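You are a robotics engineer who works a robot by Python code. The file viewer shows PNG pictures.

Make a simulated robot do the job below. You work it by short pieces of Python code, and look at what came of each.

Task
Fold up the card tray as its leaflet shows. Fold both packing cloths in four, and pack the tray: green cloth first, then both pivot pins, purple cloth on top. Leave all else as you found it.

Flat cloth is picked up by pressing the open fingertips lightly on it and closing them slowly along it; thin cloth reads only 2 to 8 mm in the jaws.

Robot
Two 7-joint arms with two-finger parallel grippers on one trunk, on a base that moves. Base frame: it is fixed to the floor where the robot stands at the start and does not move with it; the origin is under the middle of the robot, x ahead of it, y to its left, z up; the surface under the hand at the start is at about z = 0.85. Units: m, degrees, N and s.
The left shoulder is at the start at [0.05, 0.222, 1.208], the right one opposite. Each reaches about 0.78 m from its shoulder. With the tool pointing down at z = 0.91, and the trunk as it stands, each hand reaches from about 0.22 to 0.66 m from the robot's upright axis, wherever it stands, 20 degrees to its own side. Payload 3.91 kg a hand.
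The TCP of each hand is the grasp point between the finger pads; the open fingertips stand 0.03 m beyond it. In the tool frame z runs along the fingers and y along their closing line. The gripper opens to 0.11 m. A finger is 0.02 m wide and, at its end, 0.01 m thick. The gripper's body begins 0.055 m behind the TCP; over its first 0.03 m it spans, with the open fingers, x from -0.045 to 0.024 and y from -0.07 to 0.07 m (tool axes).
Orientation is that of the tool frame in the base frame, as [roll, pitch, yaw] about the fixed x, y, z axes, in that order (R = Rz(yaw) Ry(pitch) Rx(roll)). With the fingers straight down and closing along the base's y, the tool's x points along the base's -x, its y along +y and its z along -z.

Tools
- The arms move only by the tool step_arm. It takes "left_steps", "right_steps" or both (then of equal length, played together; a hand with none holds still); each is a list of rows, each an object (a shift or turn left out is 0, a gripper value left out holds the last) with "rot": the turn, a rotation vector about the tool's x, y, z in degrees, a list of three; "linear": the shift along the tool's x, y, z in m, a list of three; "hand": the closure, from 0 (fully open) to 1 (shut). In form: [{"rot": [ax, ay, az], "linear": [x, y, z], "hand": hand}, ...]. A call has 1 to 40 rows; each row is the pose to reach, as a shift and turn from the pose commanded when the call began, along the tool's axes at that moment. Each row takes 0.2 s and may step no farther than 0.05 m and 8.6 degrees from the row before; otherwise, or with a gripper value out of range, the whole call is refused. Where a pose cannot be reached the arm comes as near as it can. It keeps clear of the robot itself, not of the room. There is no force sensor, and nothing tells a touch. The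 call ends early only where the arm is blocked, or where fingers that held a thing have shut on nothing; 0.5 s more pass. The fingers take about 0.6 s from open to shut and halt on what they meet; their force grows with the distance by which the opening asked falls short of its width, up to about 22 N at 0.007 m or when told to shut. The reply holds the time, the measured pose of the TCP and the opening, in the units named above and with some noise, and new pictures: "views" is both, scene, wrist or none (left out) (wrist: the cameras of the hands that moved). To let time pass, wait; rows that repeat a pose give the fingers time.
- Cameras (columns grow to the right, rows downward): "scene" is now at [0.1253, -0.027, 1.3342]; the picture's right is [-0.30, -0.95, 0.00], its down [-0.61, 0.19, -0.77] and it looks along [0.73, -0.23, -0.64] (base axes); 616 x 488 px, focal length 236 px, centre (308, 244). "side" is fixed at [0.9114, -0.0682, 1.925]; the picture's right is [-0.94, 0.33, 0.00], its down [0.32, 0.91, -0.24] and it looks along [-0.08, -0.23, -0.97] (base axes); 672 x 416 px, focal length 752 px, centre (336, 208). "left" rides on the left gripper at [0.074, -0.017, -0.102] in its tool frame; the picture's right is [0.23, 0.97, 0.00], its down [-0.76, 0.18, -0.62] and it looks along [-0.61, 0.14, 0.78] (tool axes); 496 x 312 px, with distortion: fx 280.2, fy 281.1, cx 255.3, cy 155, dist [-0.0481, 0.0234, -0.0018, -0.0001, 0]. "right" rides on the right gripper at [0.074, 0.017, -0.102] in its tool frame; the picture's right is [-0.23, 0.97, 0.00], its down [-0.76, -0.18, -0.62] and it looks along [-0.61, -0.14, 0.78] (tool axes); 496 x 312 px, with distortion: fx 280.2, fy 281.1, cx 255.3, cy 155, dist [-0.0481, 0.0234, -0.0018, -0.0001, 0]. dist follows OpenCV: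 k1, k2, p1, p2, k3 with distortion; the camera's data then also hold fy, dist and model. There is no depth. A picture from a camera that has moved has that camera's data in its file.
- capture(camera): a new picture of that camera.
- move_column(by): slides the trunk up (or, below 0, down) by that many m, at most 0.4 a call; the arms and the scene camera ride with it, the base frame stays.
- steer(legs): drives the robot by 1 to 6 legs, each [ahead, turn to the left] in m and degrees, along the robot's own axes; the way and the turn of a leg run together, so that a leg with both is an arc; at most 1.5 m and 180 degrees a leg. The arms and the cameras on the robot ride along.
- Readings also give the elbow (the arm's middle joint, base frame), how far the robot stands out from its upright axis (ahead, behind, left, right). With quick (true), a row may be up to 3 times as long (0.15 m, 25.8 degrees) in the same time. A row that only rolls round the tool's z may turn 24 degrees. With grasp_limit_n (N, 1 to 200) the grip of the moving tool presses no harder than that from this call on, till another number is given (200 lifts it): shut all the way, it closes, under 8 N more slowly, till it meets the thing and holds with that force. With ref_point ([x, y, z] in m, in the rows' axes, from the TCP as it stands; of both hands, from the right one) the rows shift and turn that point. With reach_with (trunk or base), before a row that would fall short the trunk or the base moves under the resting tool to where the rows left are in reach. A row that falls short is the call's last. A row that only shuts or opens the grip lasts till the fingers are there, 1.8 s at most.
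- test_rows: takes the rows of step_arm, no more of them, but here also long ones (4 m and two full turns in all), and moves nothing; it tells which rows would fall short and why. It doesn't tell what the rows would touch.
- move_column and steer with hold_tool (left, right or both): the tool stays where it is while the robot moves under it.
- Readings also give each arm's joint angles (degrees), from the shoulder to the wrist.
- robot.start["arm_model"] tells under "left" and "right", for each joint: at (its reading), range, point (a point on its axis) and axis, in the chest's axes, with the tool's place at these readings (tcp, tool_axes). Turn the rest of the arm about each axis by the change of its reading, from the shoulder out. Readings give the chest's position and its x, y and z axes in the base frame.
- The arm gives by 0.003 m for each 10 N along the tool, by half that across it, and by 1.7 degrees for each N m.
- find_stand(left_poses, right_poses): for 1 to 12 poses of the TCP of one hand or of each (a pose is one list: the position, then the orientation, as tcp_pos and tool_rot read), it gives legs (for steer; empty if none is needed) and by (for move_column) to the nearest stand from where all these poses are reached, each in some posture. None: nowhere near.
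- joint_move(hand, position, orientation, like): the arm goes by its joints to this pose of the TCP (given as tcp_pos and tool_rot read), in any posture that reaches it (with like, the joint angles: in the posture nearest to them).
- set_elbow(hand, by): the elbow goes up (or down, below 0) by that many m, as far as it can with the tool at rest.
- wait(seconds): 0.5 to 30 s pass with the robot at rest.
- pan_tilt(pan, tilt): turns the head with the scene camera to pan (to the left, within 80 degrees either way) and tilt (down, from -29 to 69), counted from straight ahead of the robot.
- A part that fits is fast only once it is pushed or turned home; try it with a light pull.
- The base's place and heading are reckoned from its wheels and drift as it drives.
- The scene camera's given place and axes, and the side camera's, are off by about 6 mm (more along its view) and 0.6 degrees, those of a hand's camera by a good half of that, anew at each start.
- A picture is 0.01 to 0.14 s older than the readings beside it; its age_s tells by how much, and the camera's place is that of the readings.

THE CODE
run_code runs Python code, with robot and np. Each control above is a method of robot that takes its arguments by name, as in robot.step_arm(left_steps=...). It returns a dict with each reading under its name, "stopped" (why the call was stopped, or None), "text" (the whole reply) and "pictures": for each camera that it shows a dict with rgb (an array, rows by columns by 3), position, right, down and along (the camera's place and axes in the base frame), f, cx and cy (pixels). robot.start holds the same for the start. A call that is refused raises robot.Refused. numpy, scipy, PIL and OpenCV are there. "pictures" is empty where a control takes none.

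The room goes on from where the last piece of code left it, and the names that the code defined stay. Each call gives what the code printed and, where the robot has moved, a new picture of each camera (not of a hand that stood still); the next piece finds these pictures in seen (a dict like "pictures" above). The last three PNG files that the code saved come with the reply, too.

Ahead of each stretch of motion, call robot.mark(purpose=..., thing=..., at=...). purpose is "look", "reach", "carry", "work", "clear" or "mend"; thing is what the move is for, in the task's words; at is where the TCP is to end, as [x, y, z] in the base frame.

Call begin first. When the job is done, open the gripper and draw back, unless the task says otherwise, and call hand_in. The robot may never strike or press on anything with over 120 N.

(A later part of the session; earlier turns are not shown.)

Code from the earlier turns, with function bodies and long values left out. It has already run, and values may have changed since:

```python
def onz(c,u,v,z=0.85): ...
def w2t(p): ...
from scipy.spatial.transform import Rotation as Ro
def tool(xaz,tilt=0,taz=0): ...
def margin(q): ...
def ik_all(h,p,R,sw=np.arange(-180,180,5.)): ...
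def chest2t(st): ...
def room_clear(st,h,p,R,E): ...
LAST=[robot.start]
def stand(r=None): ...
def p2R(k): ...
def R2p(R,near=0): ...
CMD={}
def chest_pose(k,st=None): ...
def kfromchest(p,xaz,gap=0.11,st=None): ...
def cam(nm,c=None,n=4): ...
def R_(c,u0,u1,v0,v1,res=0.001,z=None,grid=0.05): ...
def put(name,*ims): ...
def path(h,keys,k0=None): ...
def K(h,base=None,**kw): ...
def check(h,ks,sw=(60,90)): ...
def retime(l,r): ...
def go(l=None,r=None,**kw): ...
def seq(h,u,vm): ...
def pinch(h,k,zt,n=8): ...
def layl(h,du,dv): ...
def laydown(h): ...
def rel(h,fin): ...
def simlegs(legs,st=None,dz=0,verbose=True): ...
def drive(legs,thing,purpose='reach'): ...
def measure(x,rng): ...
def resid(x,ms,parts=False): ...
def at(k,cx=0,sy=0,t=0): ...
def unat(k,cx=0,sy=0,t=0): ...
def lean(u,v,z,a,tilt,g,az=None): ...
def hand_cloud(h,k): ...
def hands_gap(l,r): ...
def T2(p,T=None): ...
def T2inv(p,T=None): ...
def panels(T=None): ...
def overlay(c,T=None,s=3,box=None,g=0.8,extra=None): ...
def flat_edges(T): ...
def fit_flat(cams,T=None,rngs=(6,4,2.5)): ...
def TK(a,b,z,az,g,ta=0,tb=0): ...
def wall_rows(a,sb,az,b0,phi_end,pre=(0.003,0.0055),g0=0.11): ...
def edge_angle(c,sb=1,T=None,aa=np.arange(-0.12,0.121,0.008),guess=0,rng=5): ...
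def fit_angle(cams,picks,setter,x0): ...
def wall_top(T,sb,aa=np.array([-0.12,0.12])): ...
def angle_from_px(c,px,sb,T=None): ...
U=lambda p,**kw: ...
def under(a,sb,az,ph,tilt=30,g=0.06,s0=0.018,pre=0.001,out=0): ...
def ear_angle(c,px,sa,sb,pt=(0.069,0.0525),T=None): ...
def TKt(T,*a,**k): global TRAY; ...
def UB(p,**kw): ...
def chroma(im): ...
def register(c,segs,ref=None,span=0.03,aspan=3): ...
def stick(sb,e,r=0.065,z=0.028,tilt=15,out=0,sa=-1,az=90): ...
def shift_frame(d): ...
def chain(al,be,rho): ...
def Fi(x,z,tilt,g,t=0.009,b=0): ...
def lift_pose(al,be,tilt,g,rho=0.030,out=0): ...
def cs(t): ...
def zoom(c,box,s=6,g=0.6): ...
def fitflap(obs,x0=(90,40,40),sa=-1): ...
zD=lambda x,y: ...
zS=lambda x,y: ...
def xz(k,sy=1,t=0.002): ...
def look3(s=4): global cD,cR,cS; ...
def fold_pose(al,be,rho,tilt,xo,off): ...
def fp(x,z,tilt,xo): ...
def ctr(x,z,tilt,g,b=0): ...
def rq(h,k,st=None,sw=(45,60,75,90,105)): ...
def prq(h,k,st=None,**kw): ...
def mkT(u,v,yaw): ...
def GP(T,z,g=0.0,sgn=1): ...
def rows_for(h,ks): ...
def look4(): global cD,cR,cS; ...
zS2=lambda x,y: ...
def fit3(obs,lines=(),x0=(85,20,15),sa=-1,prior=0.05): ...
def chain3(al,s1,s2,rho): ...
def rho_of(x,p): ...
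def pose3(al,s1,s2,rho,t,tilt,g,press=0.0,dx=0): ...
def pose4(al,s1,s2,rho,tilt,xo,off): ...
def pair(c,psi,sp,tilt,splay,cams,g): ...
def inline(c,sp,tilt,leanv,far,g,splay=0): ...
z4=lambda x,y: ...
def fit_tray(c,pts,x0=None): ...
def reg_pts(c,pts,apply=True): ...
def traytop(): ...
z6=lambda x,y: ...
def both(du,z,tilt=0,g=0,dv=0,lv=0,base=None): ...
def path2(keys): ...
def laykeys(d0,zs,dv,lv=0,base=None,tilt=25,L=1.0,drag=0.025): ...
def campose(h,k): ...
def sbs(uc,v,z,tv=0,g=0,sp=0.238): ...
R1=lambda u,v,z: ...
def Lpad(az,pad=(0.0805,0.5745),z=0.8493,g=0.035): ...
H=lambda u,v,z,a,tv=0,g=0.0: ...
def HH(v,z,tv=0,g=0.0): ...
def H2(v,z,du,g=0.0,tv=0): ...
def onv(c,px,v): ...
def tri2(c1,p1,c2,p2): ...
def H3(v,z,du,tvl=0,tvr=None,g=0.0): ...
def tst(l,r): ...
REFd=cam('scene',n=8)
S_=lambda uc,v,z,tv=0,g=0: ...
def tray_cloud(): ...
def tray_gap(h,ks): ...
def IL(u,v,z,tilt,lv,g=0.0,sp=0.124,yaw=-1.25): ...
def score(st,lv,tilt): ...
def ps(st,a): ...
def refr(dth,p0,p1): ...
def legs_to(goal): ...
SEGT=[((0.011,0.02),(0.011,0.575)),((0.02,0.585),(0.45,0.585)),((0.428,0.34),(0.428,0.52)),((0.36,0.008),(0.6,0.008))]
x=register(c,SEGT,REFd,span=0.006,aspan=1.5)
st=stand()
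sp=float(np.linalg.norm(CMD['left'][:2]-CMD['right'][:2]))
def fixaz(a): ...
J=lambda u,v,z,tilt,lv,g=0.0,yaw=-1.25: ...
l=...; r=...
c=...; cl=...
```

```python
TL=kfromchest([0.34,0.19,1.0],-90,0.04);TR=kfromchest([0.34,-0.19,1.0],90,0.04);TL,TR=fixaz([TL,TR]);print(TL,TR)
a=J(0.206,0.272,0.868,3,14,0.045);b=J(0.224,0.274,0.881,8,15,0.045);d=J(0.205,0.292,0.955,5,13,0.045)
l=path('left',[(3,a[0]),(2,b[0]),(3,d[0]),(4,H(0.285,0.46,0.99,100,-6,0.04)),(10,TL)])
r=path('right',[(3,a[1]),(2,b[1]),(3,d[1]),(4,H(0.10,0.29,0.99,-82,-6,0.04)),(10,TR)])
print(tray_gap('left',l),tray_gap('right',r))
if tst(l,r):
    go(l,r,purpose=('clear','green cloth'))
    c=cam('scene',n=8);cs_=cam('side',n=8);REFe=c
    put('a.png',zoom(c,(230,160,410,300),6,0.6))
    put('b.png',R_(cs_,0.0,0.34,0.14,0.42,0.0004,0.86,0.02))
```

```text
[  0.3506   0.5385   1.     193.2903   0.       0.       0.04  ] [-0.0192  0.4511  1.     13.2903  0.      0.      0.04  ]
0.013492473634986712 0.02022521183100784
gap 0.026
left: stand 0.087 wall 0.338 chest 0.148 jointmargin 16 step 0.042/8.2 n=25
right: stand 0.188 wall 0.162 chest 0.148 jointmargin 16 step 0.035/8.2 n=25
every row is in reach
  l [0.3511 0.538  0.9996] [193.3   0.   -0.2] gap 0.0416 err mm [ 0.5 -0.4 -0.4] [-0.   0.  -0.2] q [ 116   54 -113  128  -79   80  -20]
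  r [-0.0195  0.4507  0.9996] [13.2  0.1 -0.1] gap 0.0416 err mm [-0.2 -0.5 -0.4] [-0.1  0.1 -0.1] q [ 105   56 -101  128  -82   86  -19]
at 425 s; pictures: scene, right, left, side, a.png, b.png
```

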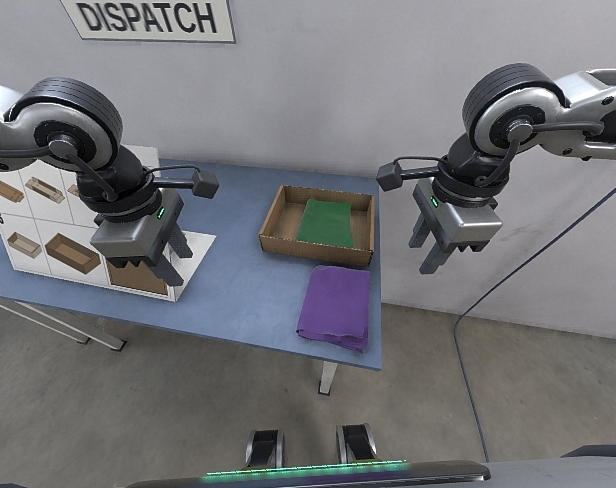

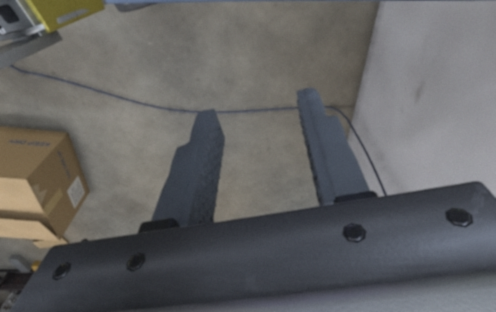

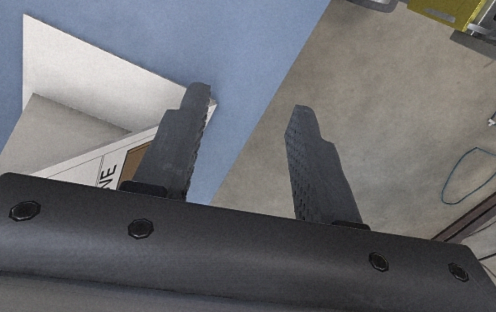

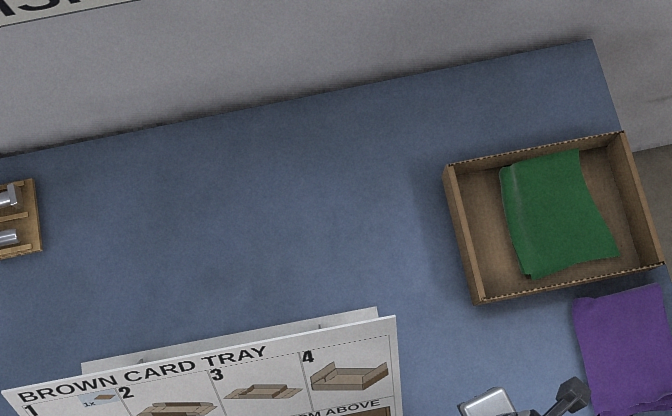

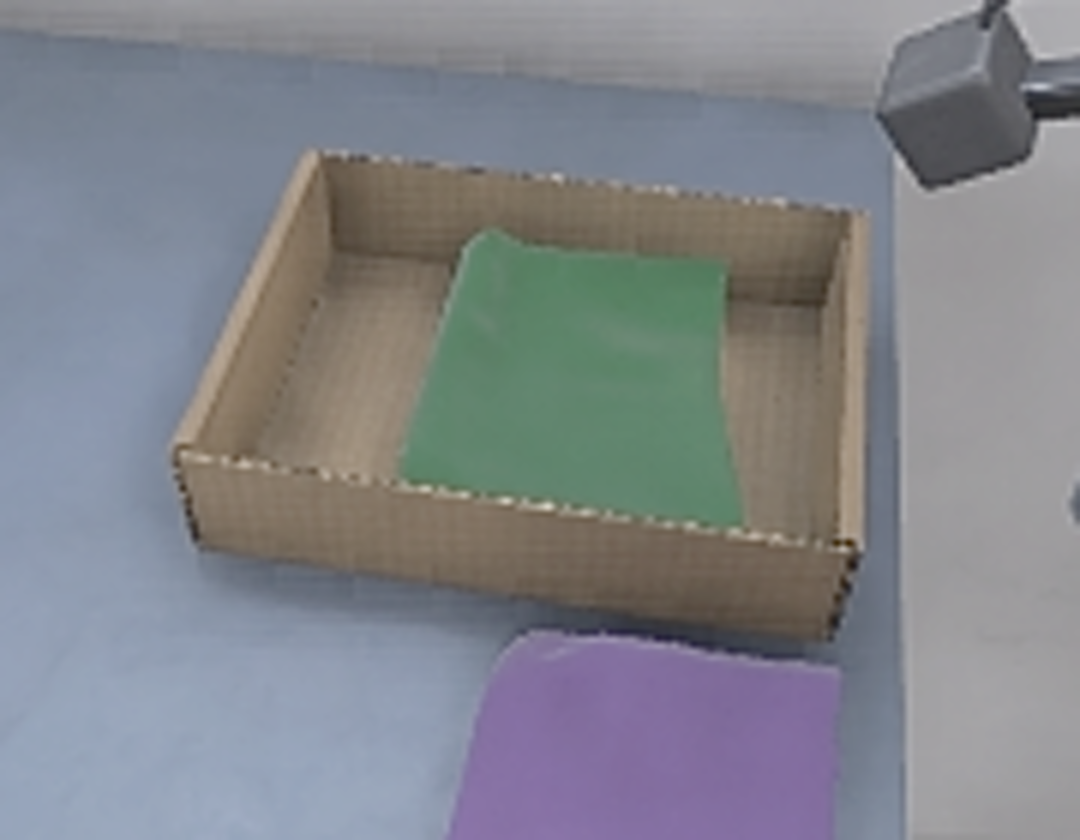

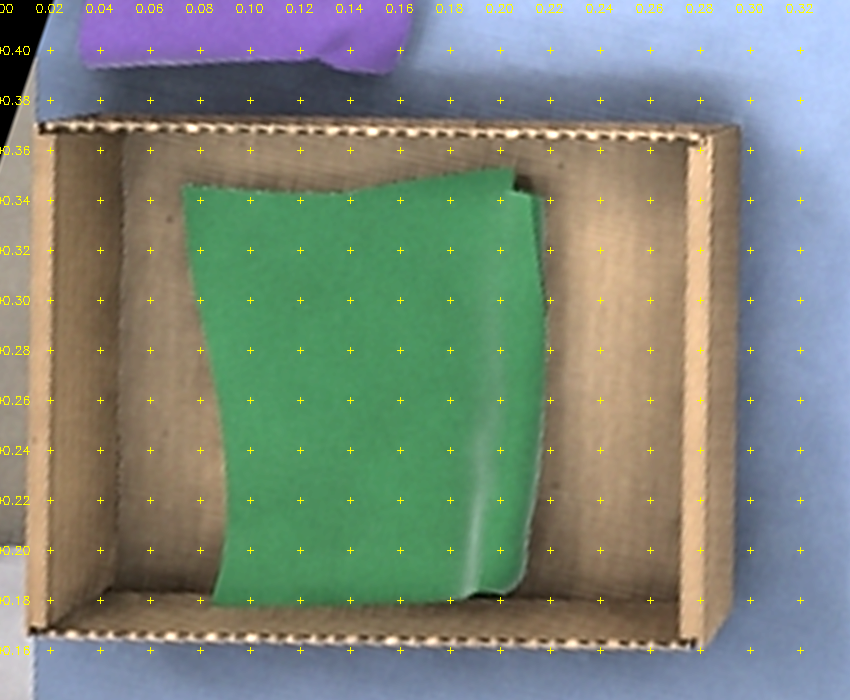

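```python
e=simlegs([[-0.24,76.7],[0.87,0]])
_stand=stand
def legs_from(st,goal):
    T=(goal[2]-st[2]+180)%360-180;h=np.radians(st[2]);t=np.radians(T)
    A=np.array([[np.cos(h),(np.sin(h+t)-np.sin(h))/t],[np.sin(h),-(np.cos(h+t)-np.cos(h))/t]])
    x=np.linalg.solve(A,np.array(goal[:2])-st[:2]);return [[float(x[0]),0],[float(x[1]),float(T)]]
for goal in[(1.12,0.835,-45),(1.14,0.835,-50),(1.14,0.835,-55)]:
    lg=legs_from(e,goal);print(lg);simlegs(lg,st=tuple(e),verbose=False)
    st=goal+(1.19,)
    for tu,tv in((0,0),(0,-8),(-10,-8)):
        for z in(0.865,0.95): prq('right',np.array([0.955,0.072,z,5,tu,tv,0.04]),st,sw=(85,95))
for hd in(-125,-135,-145):
    for tu,tv in((0,0),(-10,0),(-10,-6)):
        print(hd,tu,tv,end='');prq('left',np.array([0.98,0.128,0.865,180,tu,tv,0.04]),(1.13,0.835,hd,1.19),sw=(85,95))
```

```text
-> [-0.087  0.964 -0.01   1.19 ]
 -> [ 0.783  0.964 -0.01   1.19 ]
stand 0.094 wall 0.388 leg 0.321 top 0.246
[[0.02642826327605725, 0], [0.3446777062077336, -44.99025255312887]]
stand 0.111 wall 0.313 leg 0.329 top 0.250
   r [0.955 0.072 0.865 5.   ] m21 sw85 q[ 68  59 -68  23 -97  81 -87] stand0.040 wall0.014 chest0.278
   r [0.955 0.072 0.95  5.   ] m28 sw95 q[ 89  66 -94  33 -86  87 -82] stand0.044 wall0.014 chest0.290
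   r [0.955 0.072 0.865 5.   ] m44 sw95 q[ 63  71 -74  47 -93  70 -74] stand-0.012 wall0.029 chest0.297
   r [0.955 0.072 0.95  5.   ] m36 sw95 q[ 90  75 -96  53 -90  78 -72] stand0.023 wall0.029 chest0.304
   r [0.955 0.072 0.865 5.   ] m40 sw95 q[  67   68  -78   48 -103   75  -67] stand0.002 wall0.029 chest0.292
   r [0.955 0.072 0.95  5.   ] m32 sw95 q[ 89  72 -95  54 -99  83 -67] stand0.027 wall0.029 chest0.299
[[0.08110991606787397, 0], [0.31400131494239153, -49.99025255312887]]
stand 0.097 wall 0.329 leg 0.326 top 0.250
   r [0.955 0.072 0.865 5.   ] none
   r [0.955 0.072 0.95  5.   ] m17 sw85 q[ 85  54 -82  19 -95  89 -90] stand0.067 wall0.014 chest0.272
   r [0.955 0.072 0.865 5.   ] m38 sw85 q[  63   62  -65   40 -101   74  -79] stand-0.002 wall0.029 chest0.283
   r [0.955 0.072 0.95  5.   ] m36 sw95 q[ 90  68 -95  47 -89  78 -76] stand0.027 wall0.029 chest0.293
   r [0.955 0.072 0.865 5.   ] m39 sw95 q[  72   60  -83   41 -102   74  -71] stand0.018 wall0.029 chest0.280
   r [0.955 0.072 0.95  5.   ] m32 sw95 q[ 89  64 -95  48 -99  82 -70] stand0.034 wall0.029 chest0.288
[[0.10984501695841012, 0], [0.28933478642018223, -54.99025255312888]]
stand 0.078 wall 0.349 leg 0.326 top 0.250
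   r [0.955 0.072 0.865 5.   ] none
   r [0.955 0.072 0.95  5.   ] none
   r [0.955 0.072 0.865 5.   ] m29 sw85 q[  71   52  -73   31 -100   73  -82] stand0.013 wall0.029 chest0.266
   r [0.955 0.072 0.95  5.   ] m36 sw95 q[ 89  57 -95  39 -88  79 -78] stand0.031 wall0.029 chest0.278
   r [0.955 0.072 0.865 5.   ] m29 sw85 q[  72   48  -74   31 -110   76  -76] stand0.031 wall0.029 chest0.260
   r [0.955 0.072 0.95  5.   ] m32 sw95 q[ 89  54 -95  39 -98  82 -73] stand0.040 wall0.029 chest0.272
-125 0 0   l [  0.98    0.128   0.865 180.   ] none
-125 -10 0   l [  0.98    0.128   0.865 180.   ] none
-125 -10 -6   l [  0.98    0.128   0.865 180.   ] none
-135 0 0   l [  0.98    0.128   0.865 180.   ] none
-135 -10 0   l [  0.98    0.128   0.865 180.   ] m28 sw85 q[ 76  35 -80  31 -90  75 -52] stand0.237 wall0.070 chest0.236
-135 -10 -6   l [  0.98    0.128   0.865 180.   ] m43 sw85 q[ 73  41 -79  46 -97  70 -42] stand0.234 wall0.082 chest0.247
-145 0 0   l [  0.98    0.128   0.865 180.   ] m36 sw95 q[ 77  50 -89  43 -89  78 -42] stand0.220 wall0.070 chest0.264
-145 -10 0   l [  0.98    0.128   0.865 180.   ] m44 sw95 q[ 74  58 -86  51 -84  70 -44] stand0.249 wall0.070 chest0.276
-145 -10 -6   l [  0.98    0.128   0.865 180.   ] m49 sw95 q[ 73  61 -86  61 -91  66 -36] stand0.237 wall0.082 chest0.283
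at 425 s; pictures: none, as the robot has not moved
```

```python
for u0 in(1.12,1.16,1.20):
    for hd in(-45,-55,-62):
        o=[]
        for tu,tv in((0,0),(-10,0),(0,-6)):
            b=rq('right',np.array([0.98,0.128,0.865,0,tu,tv,0.04]),(u0,0.835,hd,1.19),sw=(90,));o.append(None if b is None else (int(b[0]),int(b[2][3]),round(float(b[3][0]),3)))
        print('R',u0,hd,o)
    for hd in(-140,-150,-160):
        o=[]
        for tu,tv in((0,-8),(-10,-8),(-18,-8)):
            b=rq('left',np.array([0.955,0.072,0.865,186,tu,tv,0.04]),(u0,0.835,hd,1.19),sw=(90,));o.append(None if b is None else (int(b[0]),int(b[2][3]),round(float(b[3][0]),3)))
        print('L',u0,hd,o)
```

```text
R 1.12 -45 [(34, 60, -0.026), (29, 60, -0.017), (39, 69, -0.029)]
R 1.12 -55 [(34, 49, -0.018), (30, 47, -0.003), (40, 60, -0.027)]
R 1.12 -62 [(34, 36, 0.002), (30, 32, 0.025), (40, 50, -0.018)]
L 1.12 -140 [None, None, (23, 25, 0.242)]
L 1.12 -150 [(28, 30, 0.201), (39, 41, 0.236), (44, 46, 0.26)]
L 1.12 -160 [(40, 47, 0.214), (48, 53, 0.242), (54, 56, 0.262)]
R 1.16 -45 [(34, 59, -0.008), (30, 60, 0.002), (40, 68, -0.015)]
R 1.16 -55 [(34, 49, -0.0), (30, 48, 0.014), (40, 60, -0.012)]
R 1.16 -62 [(34, 36, 0.019), (31, 35, 0.037), (40, 50, -0.002)]
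L 1.16 -140 [None, None, None]
L 1.16 -150 [None, (27, 29, 0.231), (35, 37, 0.259)]
L 1.16 -160 [(34, 36, 0.211), (44, 46, 0.243), (48, 50, 0.264)]
R 1.2 -45 [(34, 56, 0.018), (31, 59, 0.026), (40, 66, 0.009)]
R 1.2 -55 [(34, 47, 0.024), (31, 48, 0.035), (40, 58, 0.009)]
R 1.2 -62 [(33, 35, 0.042), (32, 36, 0.056), (40, 49, 0.019)]
L 1.2 -140 [None, None, None]
L 1.2 -150 [None, None, (19, 21, 0.248)]
L 1.2 -160 [(13, 15, 0.19), (33, 35, 0.239), (40, 42, 0.264)]
at 425 s; pictures: none, as the robot has not moved
```

```python
drive([[-0.25,76.7],[1.03,0]],'pivot pins')
c=cam('scene',n=6)
put('b.png',R_(c,0.95,1.5,0.25,0.7,0.0006))
```

```text
stand 0.095 wall 0.391 leg 0.322 top 0.247
None [0.944 0.991 0.29  1.19 ]
at 434 s; pictures: scene, right, left, side, b.png
```

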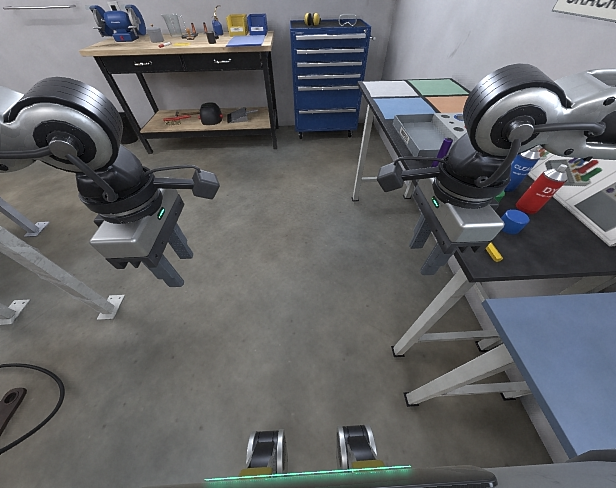

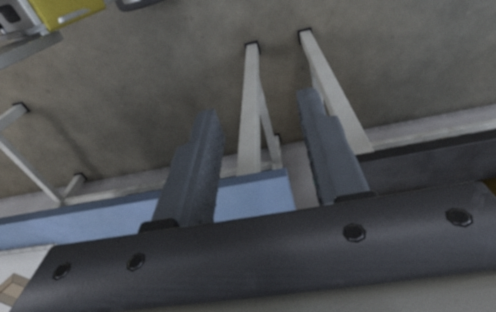

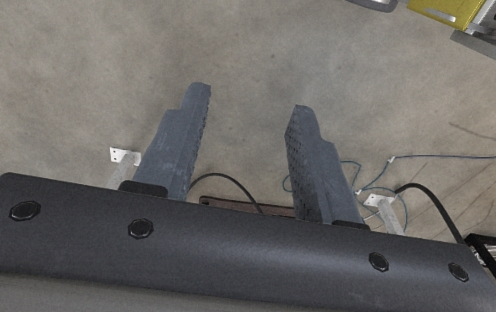

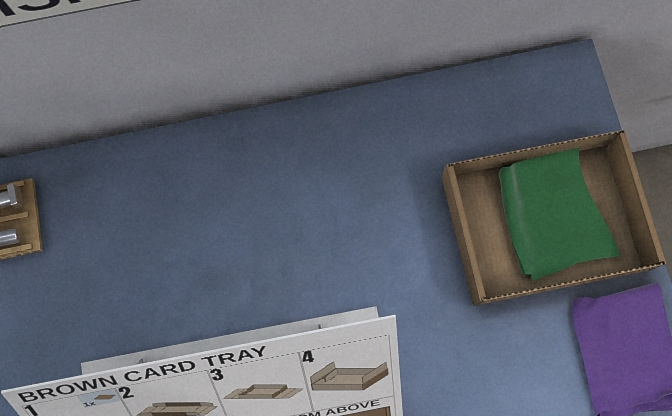

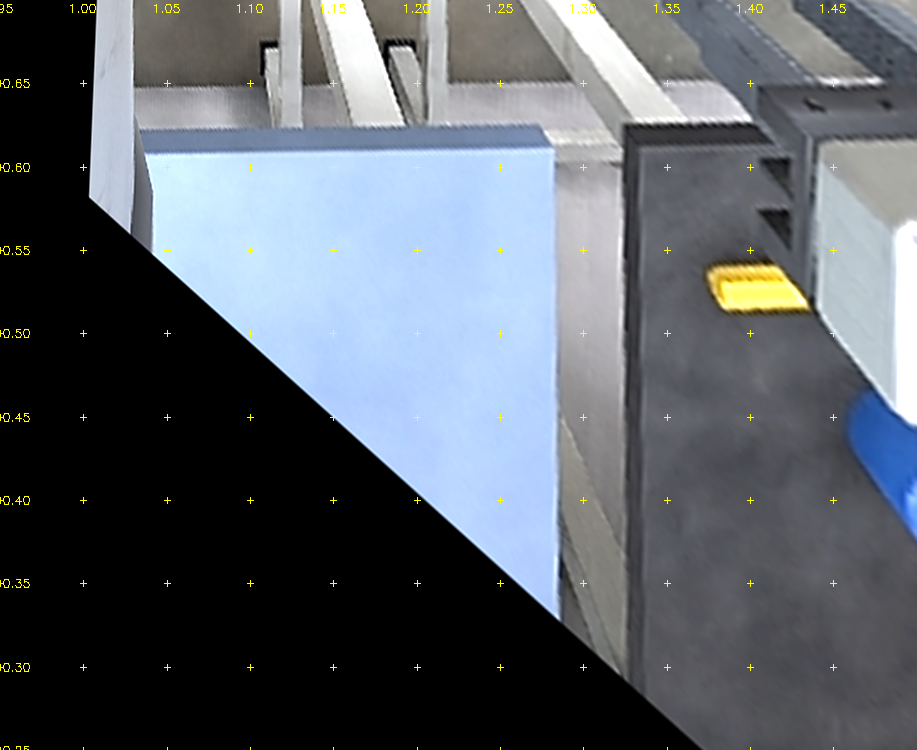

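```python
refr(-0.8,[1.283,0.611],[1.275,0.5835])
legs=legs_to((1.198,0.836,-57));print(legs)
drive(legs,'pivot pins')
c=cam('scene',n=8)
SEGF=[((1.275,0.03),(1.275,0.575)),((1.0,0.584),(1.265,0.584)),((0.882,0.06),(0.882,0.15)),((0.89,0.16),(1.02,0.16)),((1.05,0.013),(1.26,0.013)),((1.325,0.3),(1.325,0.57))]
put('b.png',R_(c,0.8,1.45,-0.05,0.65,0.001))
```

```text
[ 0.9418  0.9678 -0.5097  1.1896]
[[0.01624751351942524, 0], [0.2851032065782528, -56.4902525531289]]
stand 0.100 wall 0.358 leg 0.326 top 0.251
None [  1.198   0.835 -57.51    1.19 ]
at 437 s; pictures: scene, right, left, side, b.png
```

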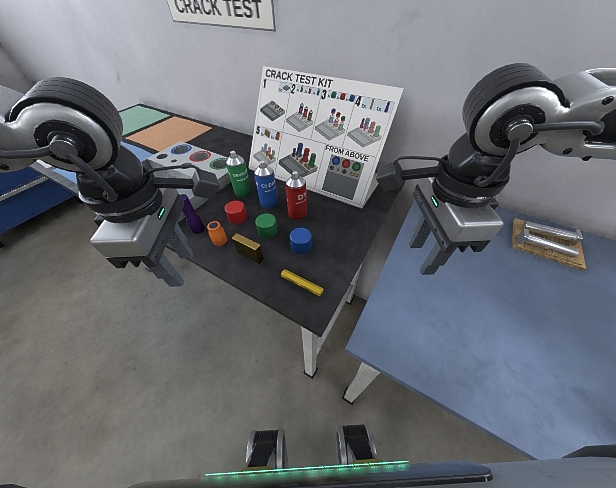

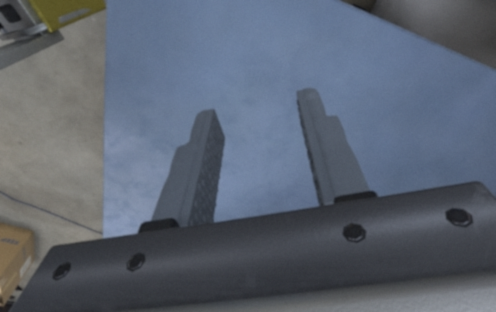

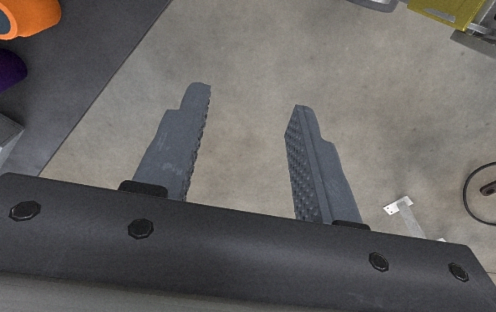

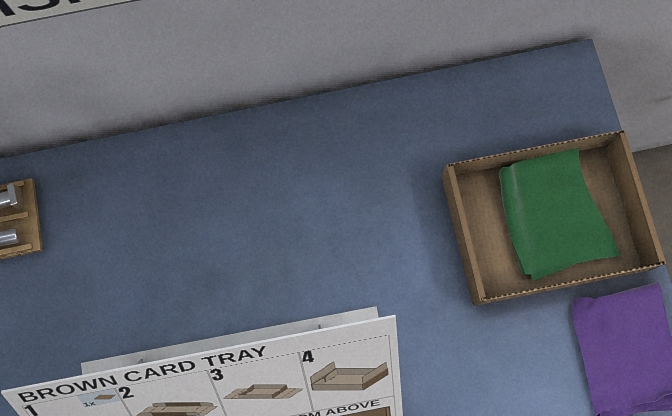

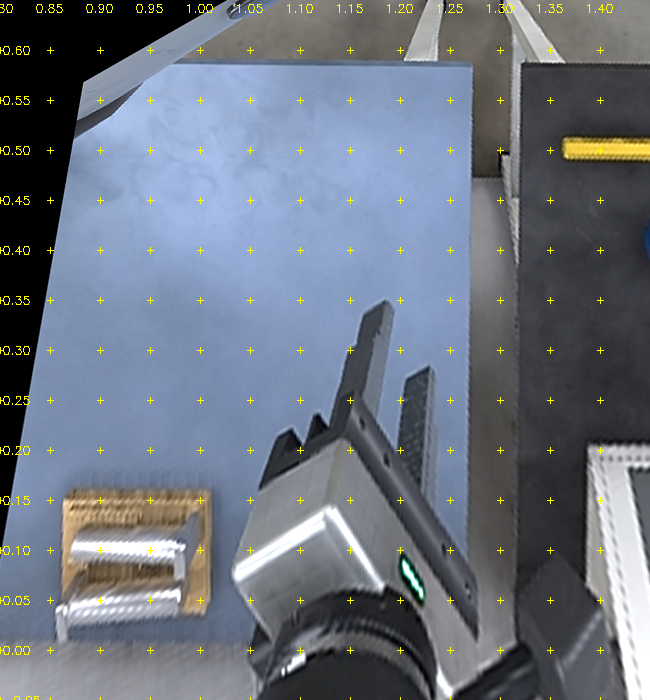

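```python
refr(0.8,[1.272,0.585],[1.275,0.584])
print(CMD['right'])
kA=np.array([0.99,0.135,0.955,0,-10,0,0.04])
r=path('right',[(6,np.array([1.10,0.28,0.99,15,-5,0,0.04])),(6,kA)])
print(check('right',r,sw=(90,100)))
t=robot.test_rows(right_steps=rows_for('right',r))['text'];print(t)
if 'every row' in t:
    go(None,r,purpose=('reach','pivot pin'))
    cr=cam('right',n=6);print(w2t(LAST[0]['right_elbow']))
    put('a.png',zoom(cr,(0,0,496,312),3,0.8))
    put('b.png',R_(cr,0.84,1.06,0.0,0.2,0.00025,0.86,0.02))
```

```text
[  1.1973   0.8332 -56.7097   1.1896]
[ 1.2241  0.4448  0.9999 32.9903  0.0839  0.0544  0.04  ]
right: stand 0.038 wall 0.077 chest 0.153 jointmargin 17 step 0.045/4.1 n=12
every row is in reach
  l [1.5429 0.6518 0.9995] [213.    0.   -0.2] gap 0.0416 err mm [ 0.1 -0.5 -0.2] [ 0.  -0.1 -0.1] q [ 116   54 -113  128  -79   80  -20]
  r [0.99   0.1347 0.9551] [  0.2 -10.   -0.2] gap 0.0416 err mm [ 0.  -0.3  0.1] [ 0.2  0.  -0.2] q [  98   62 -108   57  -90   87  -62]
[0.9139 0.3987 1.205 ]
at 440 s; pictures: scene, right, side, a.png, b.png
```

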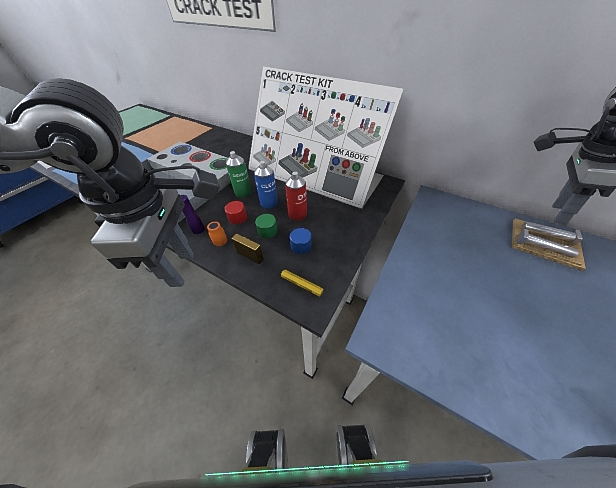

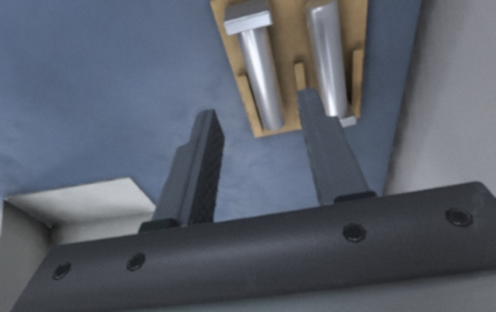

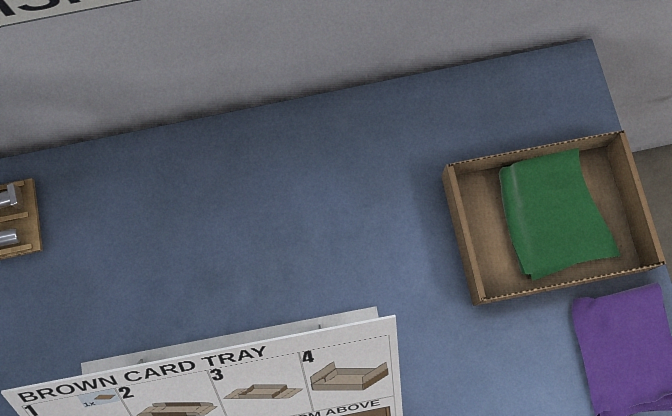

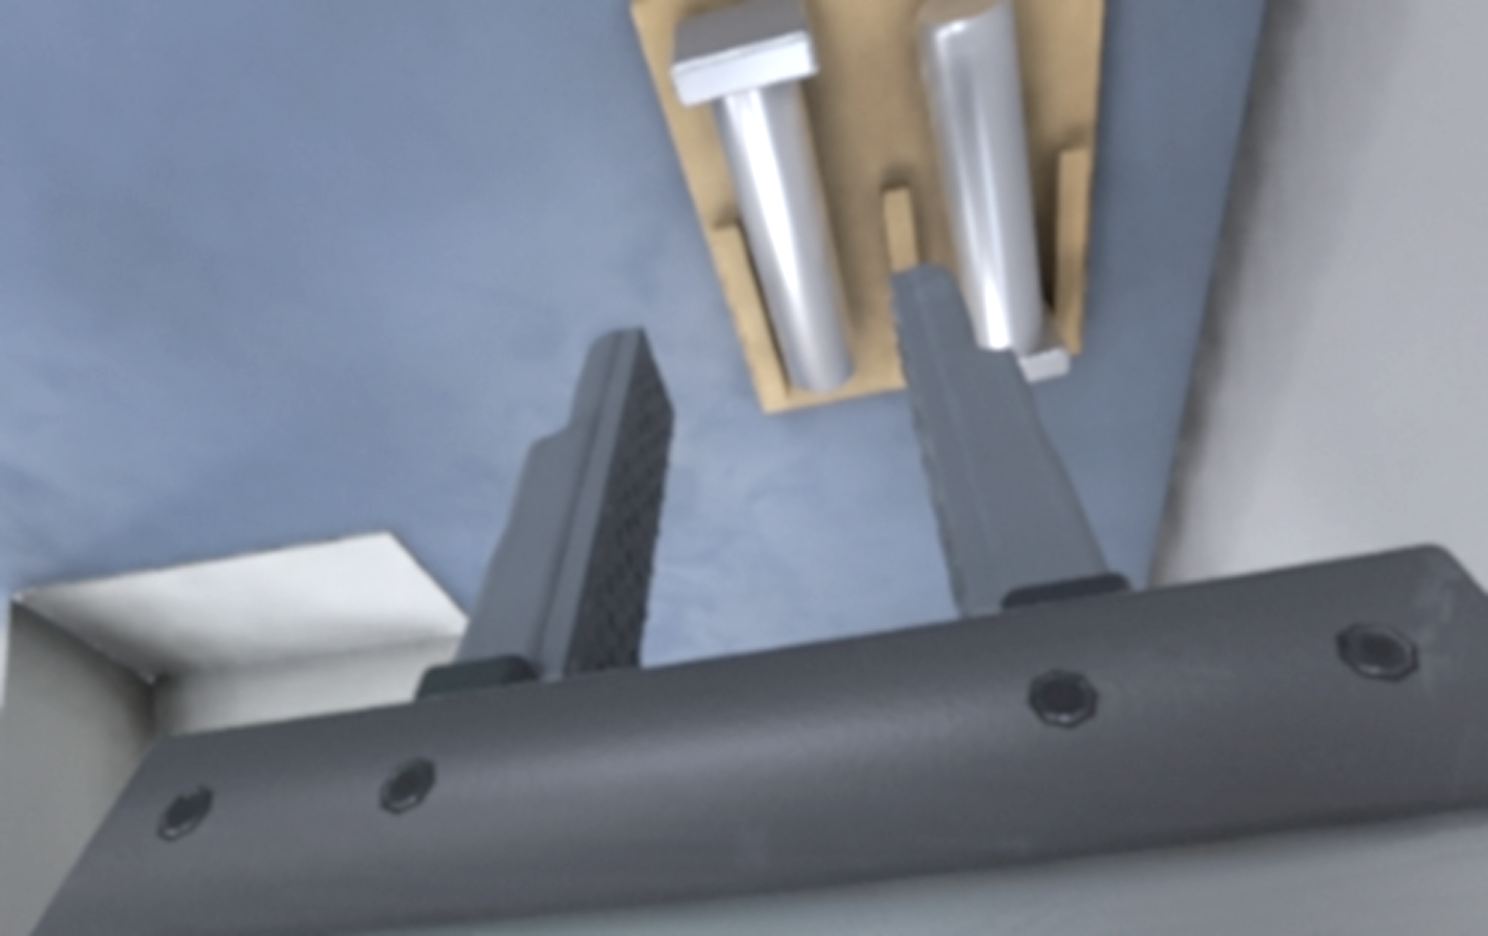

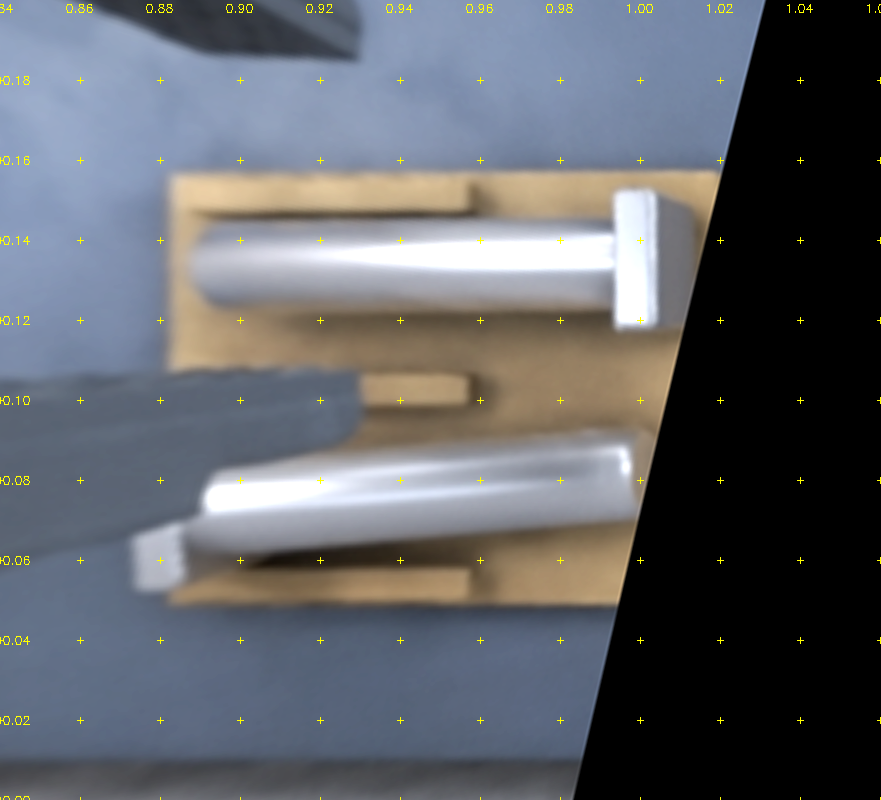

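```python
cs_=cam('side',n=12);c=cam('scene',n=10)
print('stand corner',onz(cr,129.5,177.3),onz(cs_,81.5,362))
put('a.png',zoom(cs_,(0,170,60,270),9,0.8),zoom(cr,(200,0,380,150),6,0.8))
put('b.png',zoom(c,(505,210,595,280),12,0.8))
```

```text
stand corner [0.8461 0.3254 0.85  ] [0.847  0.3288 0.85  ]
at 440 s; pictures: a.png, b.png
```

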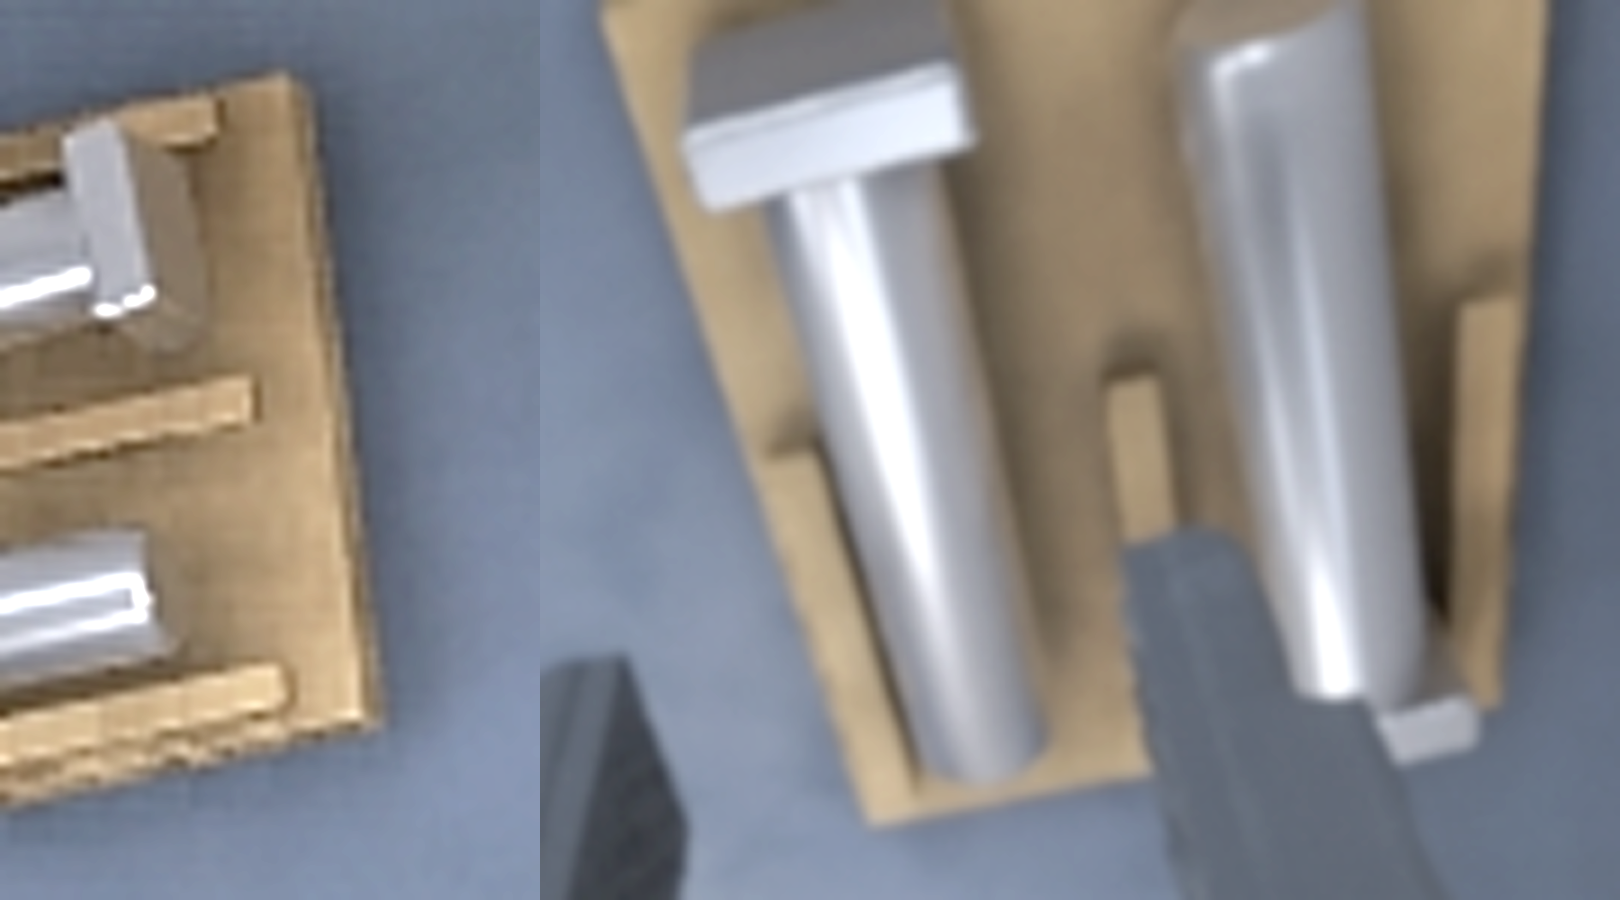

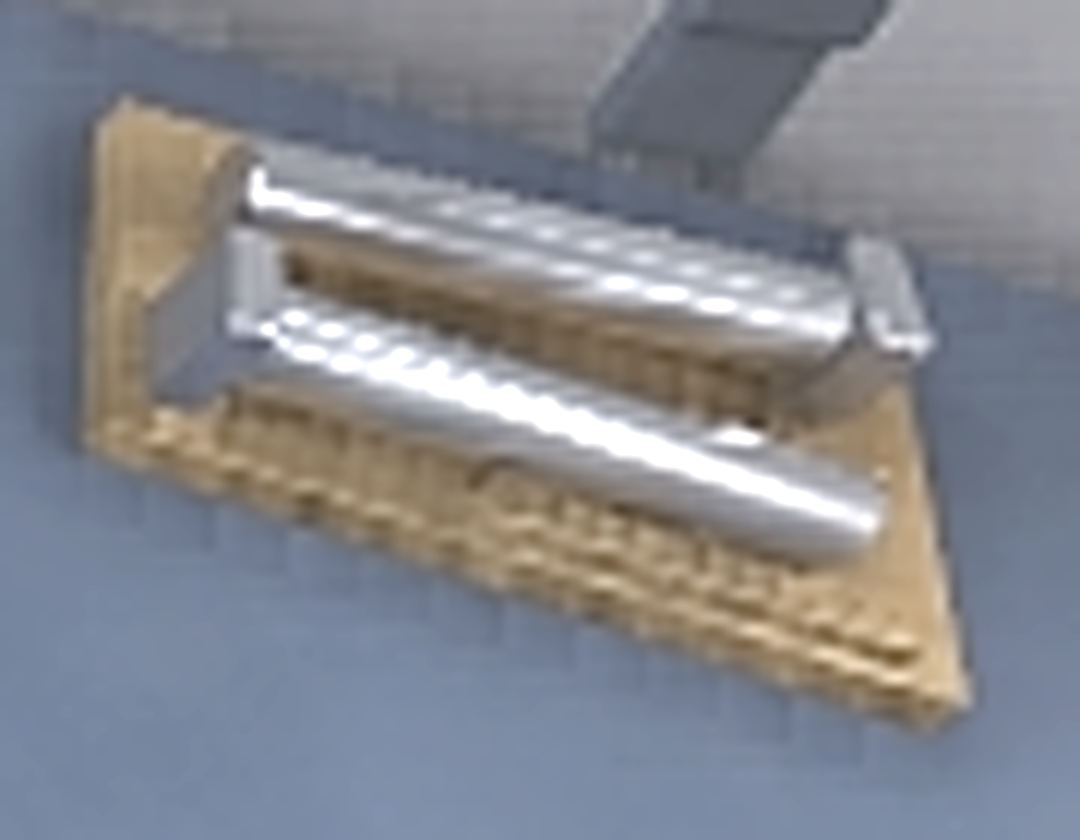

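```python
Rp=lambda x,y:(200+(x-540+0.5)/6-0.5,(y+0.5)/6-0.5);Sp=lambda x,y:((x+0.5)/9-0.5,170+(y+0.5)/9-0.5)
for z in(0.855,0.86,0.865):
    print(z,np.round(onz(cr,*Rp(872,825),z),4),np.round(onz(cs_,*Sp(365,712),z),4),np.round(onz(cr,*Rp(1500,705),z),4),np.round(onz(cs_,*Sp(290,72),z),4))
print('base bottom',np.round(onz(cs_,*Sp(385,722),0.85),4),np.round(onz(cs_,*Sp(312,92),0.85),4))
for z in(0.885,0.89,0.895):
    P=[onz(cr,*Rp(*p),z) for p in[(685,132),(952,63),(712,212),(975,143)]];print(z,np.round(P,4)[:,:2].tolist(),np.linalg.norm(P[0]-P[1]))
    P=[onz(cs_,*Sp(*p),z) for p in[(112,120),(158,305),(62,135)]];print('  far head side',np.round(P,4)[:,:2].tolist(),np.linalg.norm(P[0]-P[1]),' R',np.round(onz(cr,*Rp(1475,745),z),4))
print('head bottom',np.round(onz(cr,*Rp(705,40),0.858),4))
for z in(0.868,0.872):
    print(z,'shaft edges',[np.round(onz(cr,*Rp(*p),z),4)[:2].tolist() for p in[(765,205),(950,180),(835,450),(1005,450),(920,750),(1050,735)]])
    print(z,'side',[np.round(onz(cs_,*Sp(*p),z),4)[:2].tolist() for p in[(140,532),(168,652)]])
    print(z,'far shaft',[np.round(onz(cr,*Rp(*p),z),4)[:2].tolist() for p in[(1175,60),(1367,10),(1230,400),(1403,400),(1425,640)]])
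```

```text
0.855 [0.8779 0.1569 0.855 ] [0.8826 0.1571 0.855 ] [0.8774 0.0472 0.855 ] [0.882  0.0478 0.855 ]
0.86 [0.8828 0.156  0.86  ] [0.8809 0.1585 0.86  ] [0.8823 0.0489 0.86  ] [0.8802 0.0497 0.86  ]
0.865 [0.8877 0.1551 0.865 ] [0.8791 0.1599 0.865 ] [0.8872 0.0506 0.865 ] [0.8784 0.0516 0.865 ]
base bottom [0.8815 0.1581 0.85  ] [0.8806 0.0501 0.85  ]
0.885 [[1.0135, 0.1479], [1.0136, 0.1188], [1.0044, 0.1477], [1.0049, 0.118]] 0.029091318228783244
  far head side [[0.9, 0.0611], [0.8962, 0.0931], [0.908, 0.0618]] 0.032221598828367594  R [0.8996 0.0607 0.885 ]
0.89 [[1.0155, 0.1472], [1.0156, 0.1189], [1.0067, 0.1469], [1.0071, 0.118]] 0.028294271456682254
  far head side [[0.898, 0.063], [0.8943, 0.0948], [0.9061, 0.0637]] 0.032065602462914795  R [0.9047 0.0624 0.89  ]
0.895 [[1.0175, 0.1464], [1.0176, 0.1189], [1.0089, 0.1461], [1.0093, 0.1181]] 0.027497224684581288
  far head side [[0.8961, 0.0649], [0.8924, 0.0966], [0.9041, 0.0656]] 0.03190960609746201  R [0.9098 0.064  0.895 ]
head bottom [1.0126 0.1466 0.858 ]
0.868 shaft edges [[0.9962, 0.1439], [0.9938, 0.1215], [0.9613, 0.1437], [0.9555, 0.1212], [0.9049, 0.1435], [0.9026, 0.1228]]
0.868 side [[0.9097, 0.1239], [0.9075, 0.1443]]
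0.868 far shaft [[1.0013, 0.0937], [1.0016, 0.0719], [0.9556, 0.0906], [0.9499, 0.0675], [0.9068, 0.0638]]
0.872 shaft edges [[0.9979, 0.1434], [0.9956, 0.1215], [0.9638, 0.1432], [0.9581, 0.1212], [0.9085, 0.143], [0.9063, 0.1227]]
0.872 side [[0.9081, 0.1251], [0.9059, 0.1455]]
0.872 far shaft [[1.003, 0.0943], [1.0033, 0.0728], [0.9582, 0.0912], [0.9526, 0.0686], [0.9104, 0.065]]
at 440 s; pictures: none, as the robot has not moved
```

```python
st=stand();Rc,tc=chest2t(st)
def elb(h,k,s):
    p,R=chest_pose(k,stand());o=[a for a in ik_all(h,p,R,[s]) if a[1][5]>0]
    if not o: return None
    a=max(o,key=lambda a:margin(a[1]));Rc,tc=chest2t(stand());return np.round(Rc@a[2]+tc,3),np.round(a[1]).astype(int),round(room_clear(stand(),h,p,R,a[2])[0],3)
for s in(90,95,100): print(s,elb('right',kA,s))
for tu in(-10,-16):
    for s in(90,100): print(tu,s,elb('right',np.array([0.969,0.1328,0.862,0,tu,0,0.036]),s))
```

```text
90 (array([0.912, 0.399, 1.181]), array([  86,   62,  -88,   57, -100,   93,  -62]), np.float64(0.043))
95 (array([0.913, 0.399, 1.191]), array([ 91,  62, -96,  57, -95,  90, -62]), np.float64(0.051))
100 (array([0.914, 0.399, 1.202]), array([  96,   62, -105,   57,  -91,   88,  -62]), np.float64(0.059))
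-10 90 (array([0.919, 0.402, 1.134]), array([  69,   60,  -76,   49, -104,   83,  -66]), np.float64(0.026))
-10 100 (array([0.92 , 0.398, 1.151]), array([ 77,  60, -92,  49, -95,  79, -66]), np.float64(0.032))
-16 90 (array([0.931, 0.398, 1.131]), array([  69,   57,  -77,   49, -110,   86,  -64]), np.float64(0.034))
-16 100 (array([0.932, 0.394, 1.148]), array([  77,   57,  -93,   49, -101,   82,  -62]), np.float64(0.04))
at 440 s; pictures: none, as the robot has not moved
```

```python
PR=np.array([0.968,0.1328,0.8622,0,-14,0,0.036])
r=path('right',[(4,K('right',PR,z=0.888,du=0.004)),(3,PR)])
r=np.vstack([r,K('right',PR,g=0.026),K('right',PR,g=0.0)])
if tst(None,r):
    go(None,r,purpose=('reach','pivot pin'))
    cr=cam('right',n=3);print(w2t(LAST[0]['right_elbow']))
    put('a.png',zoom(cr,(100,0,420,230),4,0.8))
```

```text
gap 0.557
right: stand 0.030 wall 0.075 chest 0.259 jointmargin 23 step 0.023/1.4 n=9
every row is in reach
  l [1.543  0.6519 0.9995] [213.    0.   -0.2] gap 0.0416 err mm [ 0.1 -0.4 -0.2] [ 0.  -0.1 -0.1] q [ 116   54 -113  128  -79   80  -20]
  r [0.9683 0.1326 0.8635] [ -0.2 -14.2  -0. ] gap 0.0214 err mm [ 0.3 -0.2  1.3] [-0.2 -0.2 -0. ] q [  85   58 -109   50  -90   76  -63]
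[0.9329 0.3916 1.168 ]
at 443 s; pictures: scene, right, side, a.png
```

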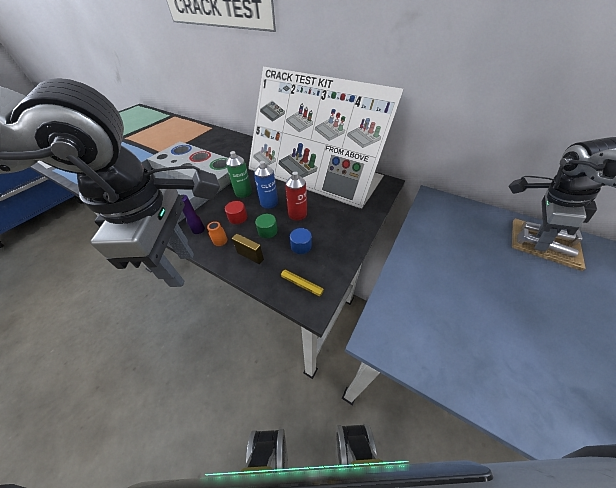

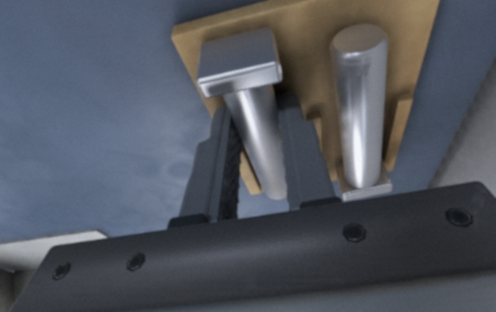

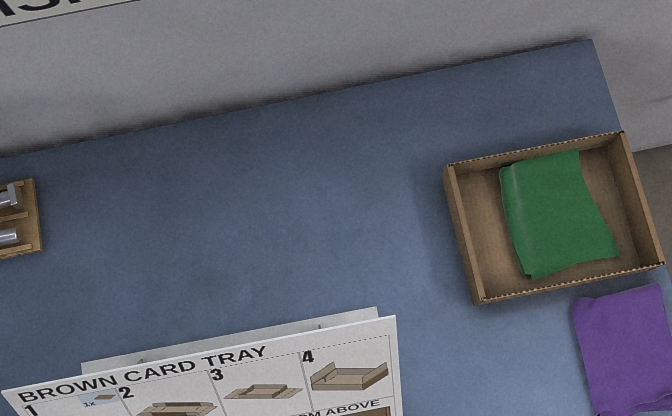

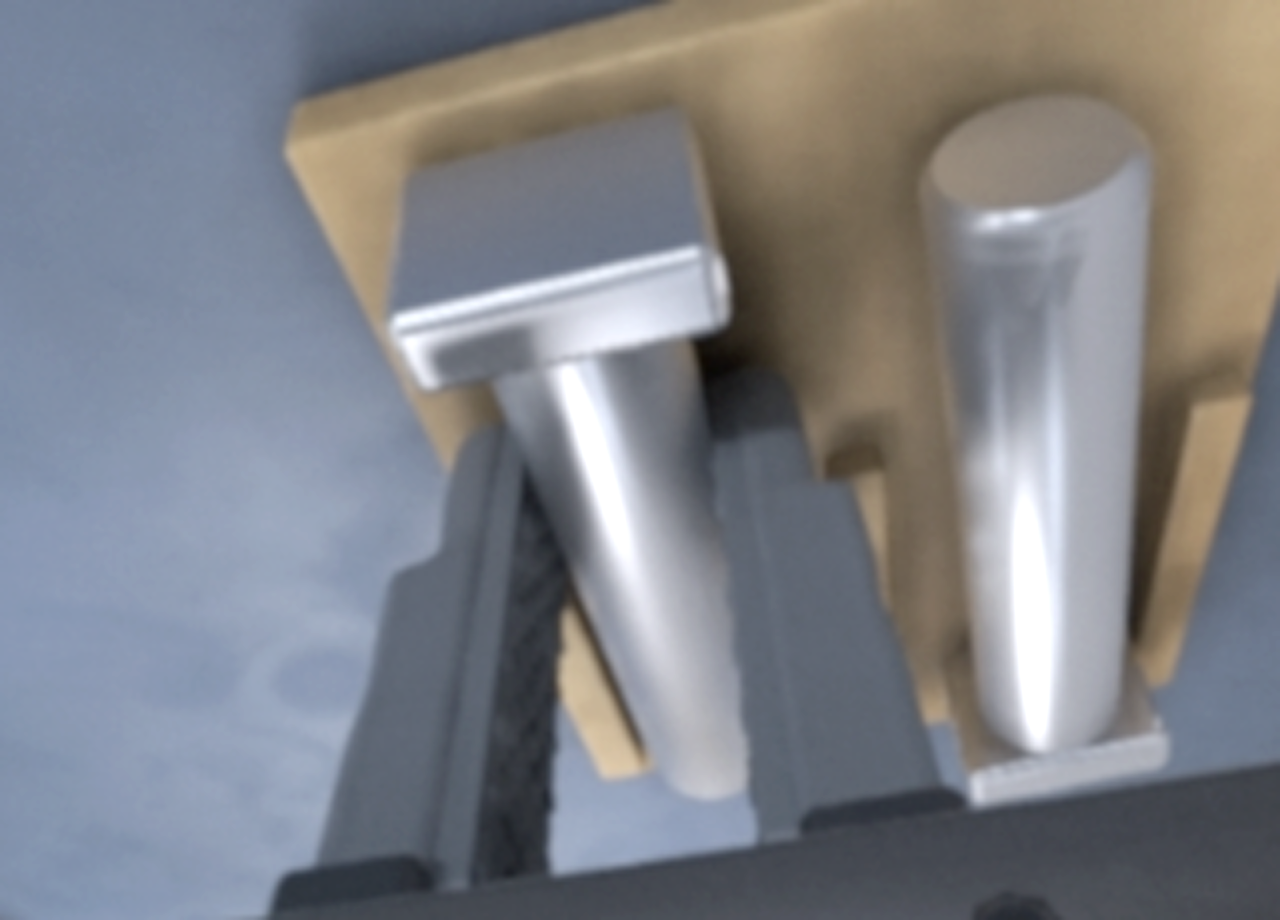

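```python
CRpin=cr
RPR=tool(0).T@p2R(PR)   # tool turn that keeps the pin level
def level(Rrel,p,az,g=0.0,lv=0):
    R=Ro.from_rotvec([-np.radians(lv),0,0]).as_matrix()@tool(az)@Rrel;return np.r_[p,R2p(R,az),g]
print(level(RPR,PR[:3],0))
kT=kfromchest([0.33,-0.17,1.0],90);kT=level(RPR,kT[:3],kT[3])
r=path('right',[(3,K('right',z=0.90,du=0.002)),(3,level(RPR,[1.0,0.16,0.96],2)),(5,level(RPR,[1.12,0.31,1.0],18)),(6,kT)])
print(check('right',r,sw=(95,105)))
t=robot.test_rows(right_steps=rows_for('right',r))['text'];print(t)
if 'every row' in t:
    go(None,r,purpose=('carry','pivot pin'))
    cr=cam('right',n=3)
    put('a.png',zoom(cr,(100,0,420,230),4,0.8))
    simlegs([[0,-102]])
```

```text
[  0.968    0.1328   0.8622   0.     -14.       0.       0.    ]
right: stand 0.033 wall 0.075 chest 0.132 jointmargin 18 step 0.045/3.9 n=17
every row is in reach
  l [1.5431 0.6517 0.9996] [213.    0.1  -0.2] gap 0.0416 err mm [ 0.2 -0.7 -0.1] [0. 0. 0.] q [ 116   54 -112  128  -79   80  -20]
  r [1.236  0.4638 0.9999] [ 32.9 -11.8  -7.7] gap 0.0214 err mm [-0.   0.1 -0.1] [-0.3 -0.1 -0.1] q [ 106   40 -101  126  -82   96   -5]
 -> [   1.198    0.833 -158.81     1.189]
stand 0.097 wall 0.291 leg 0.323 top 0.248
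at 447 s; pictures: scene, right, side, a.png
```

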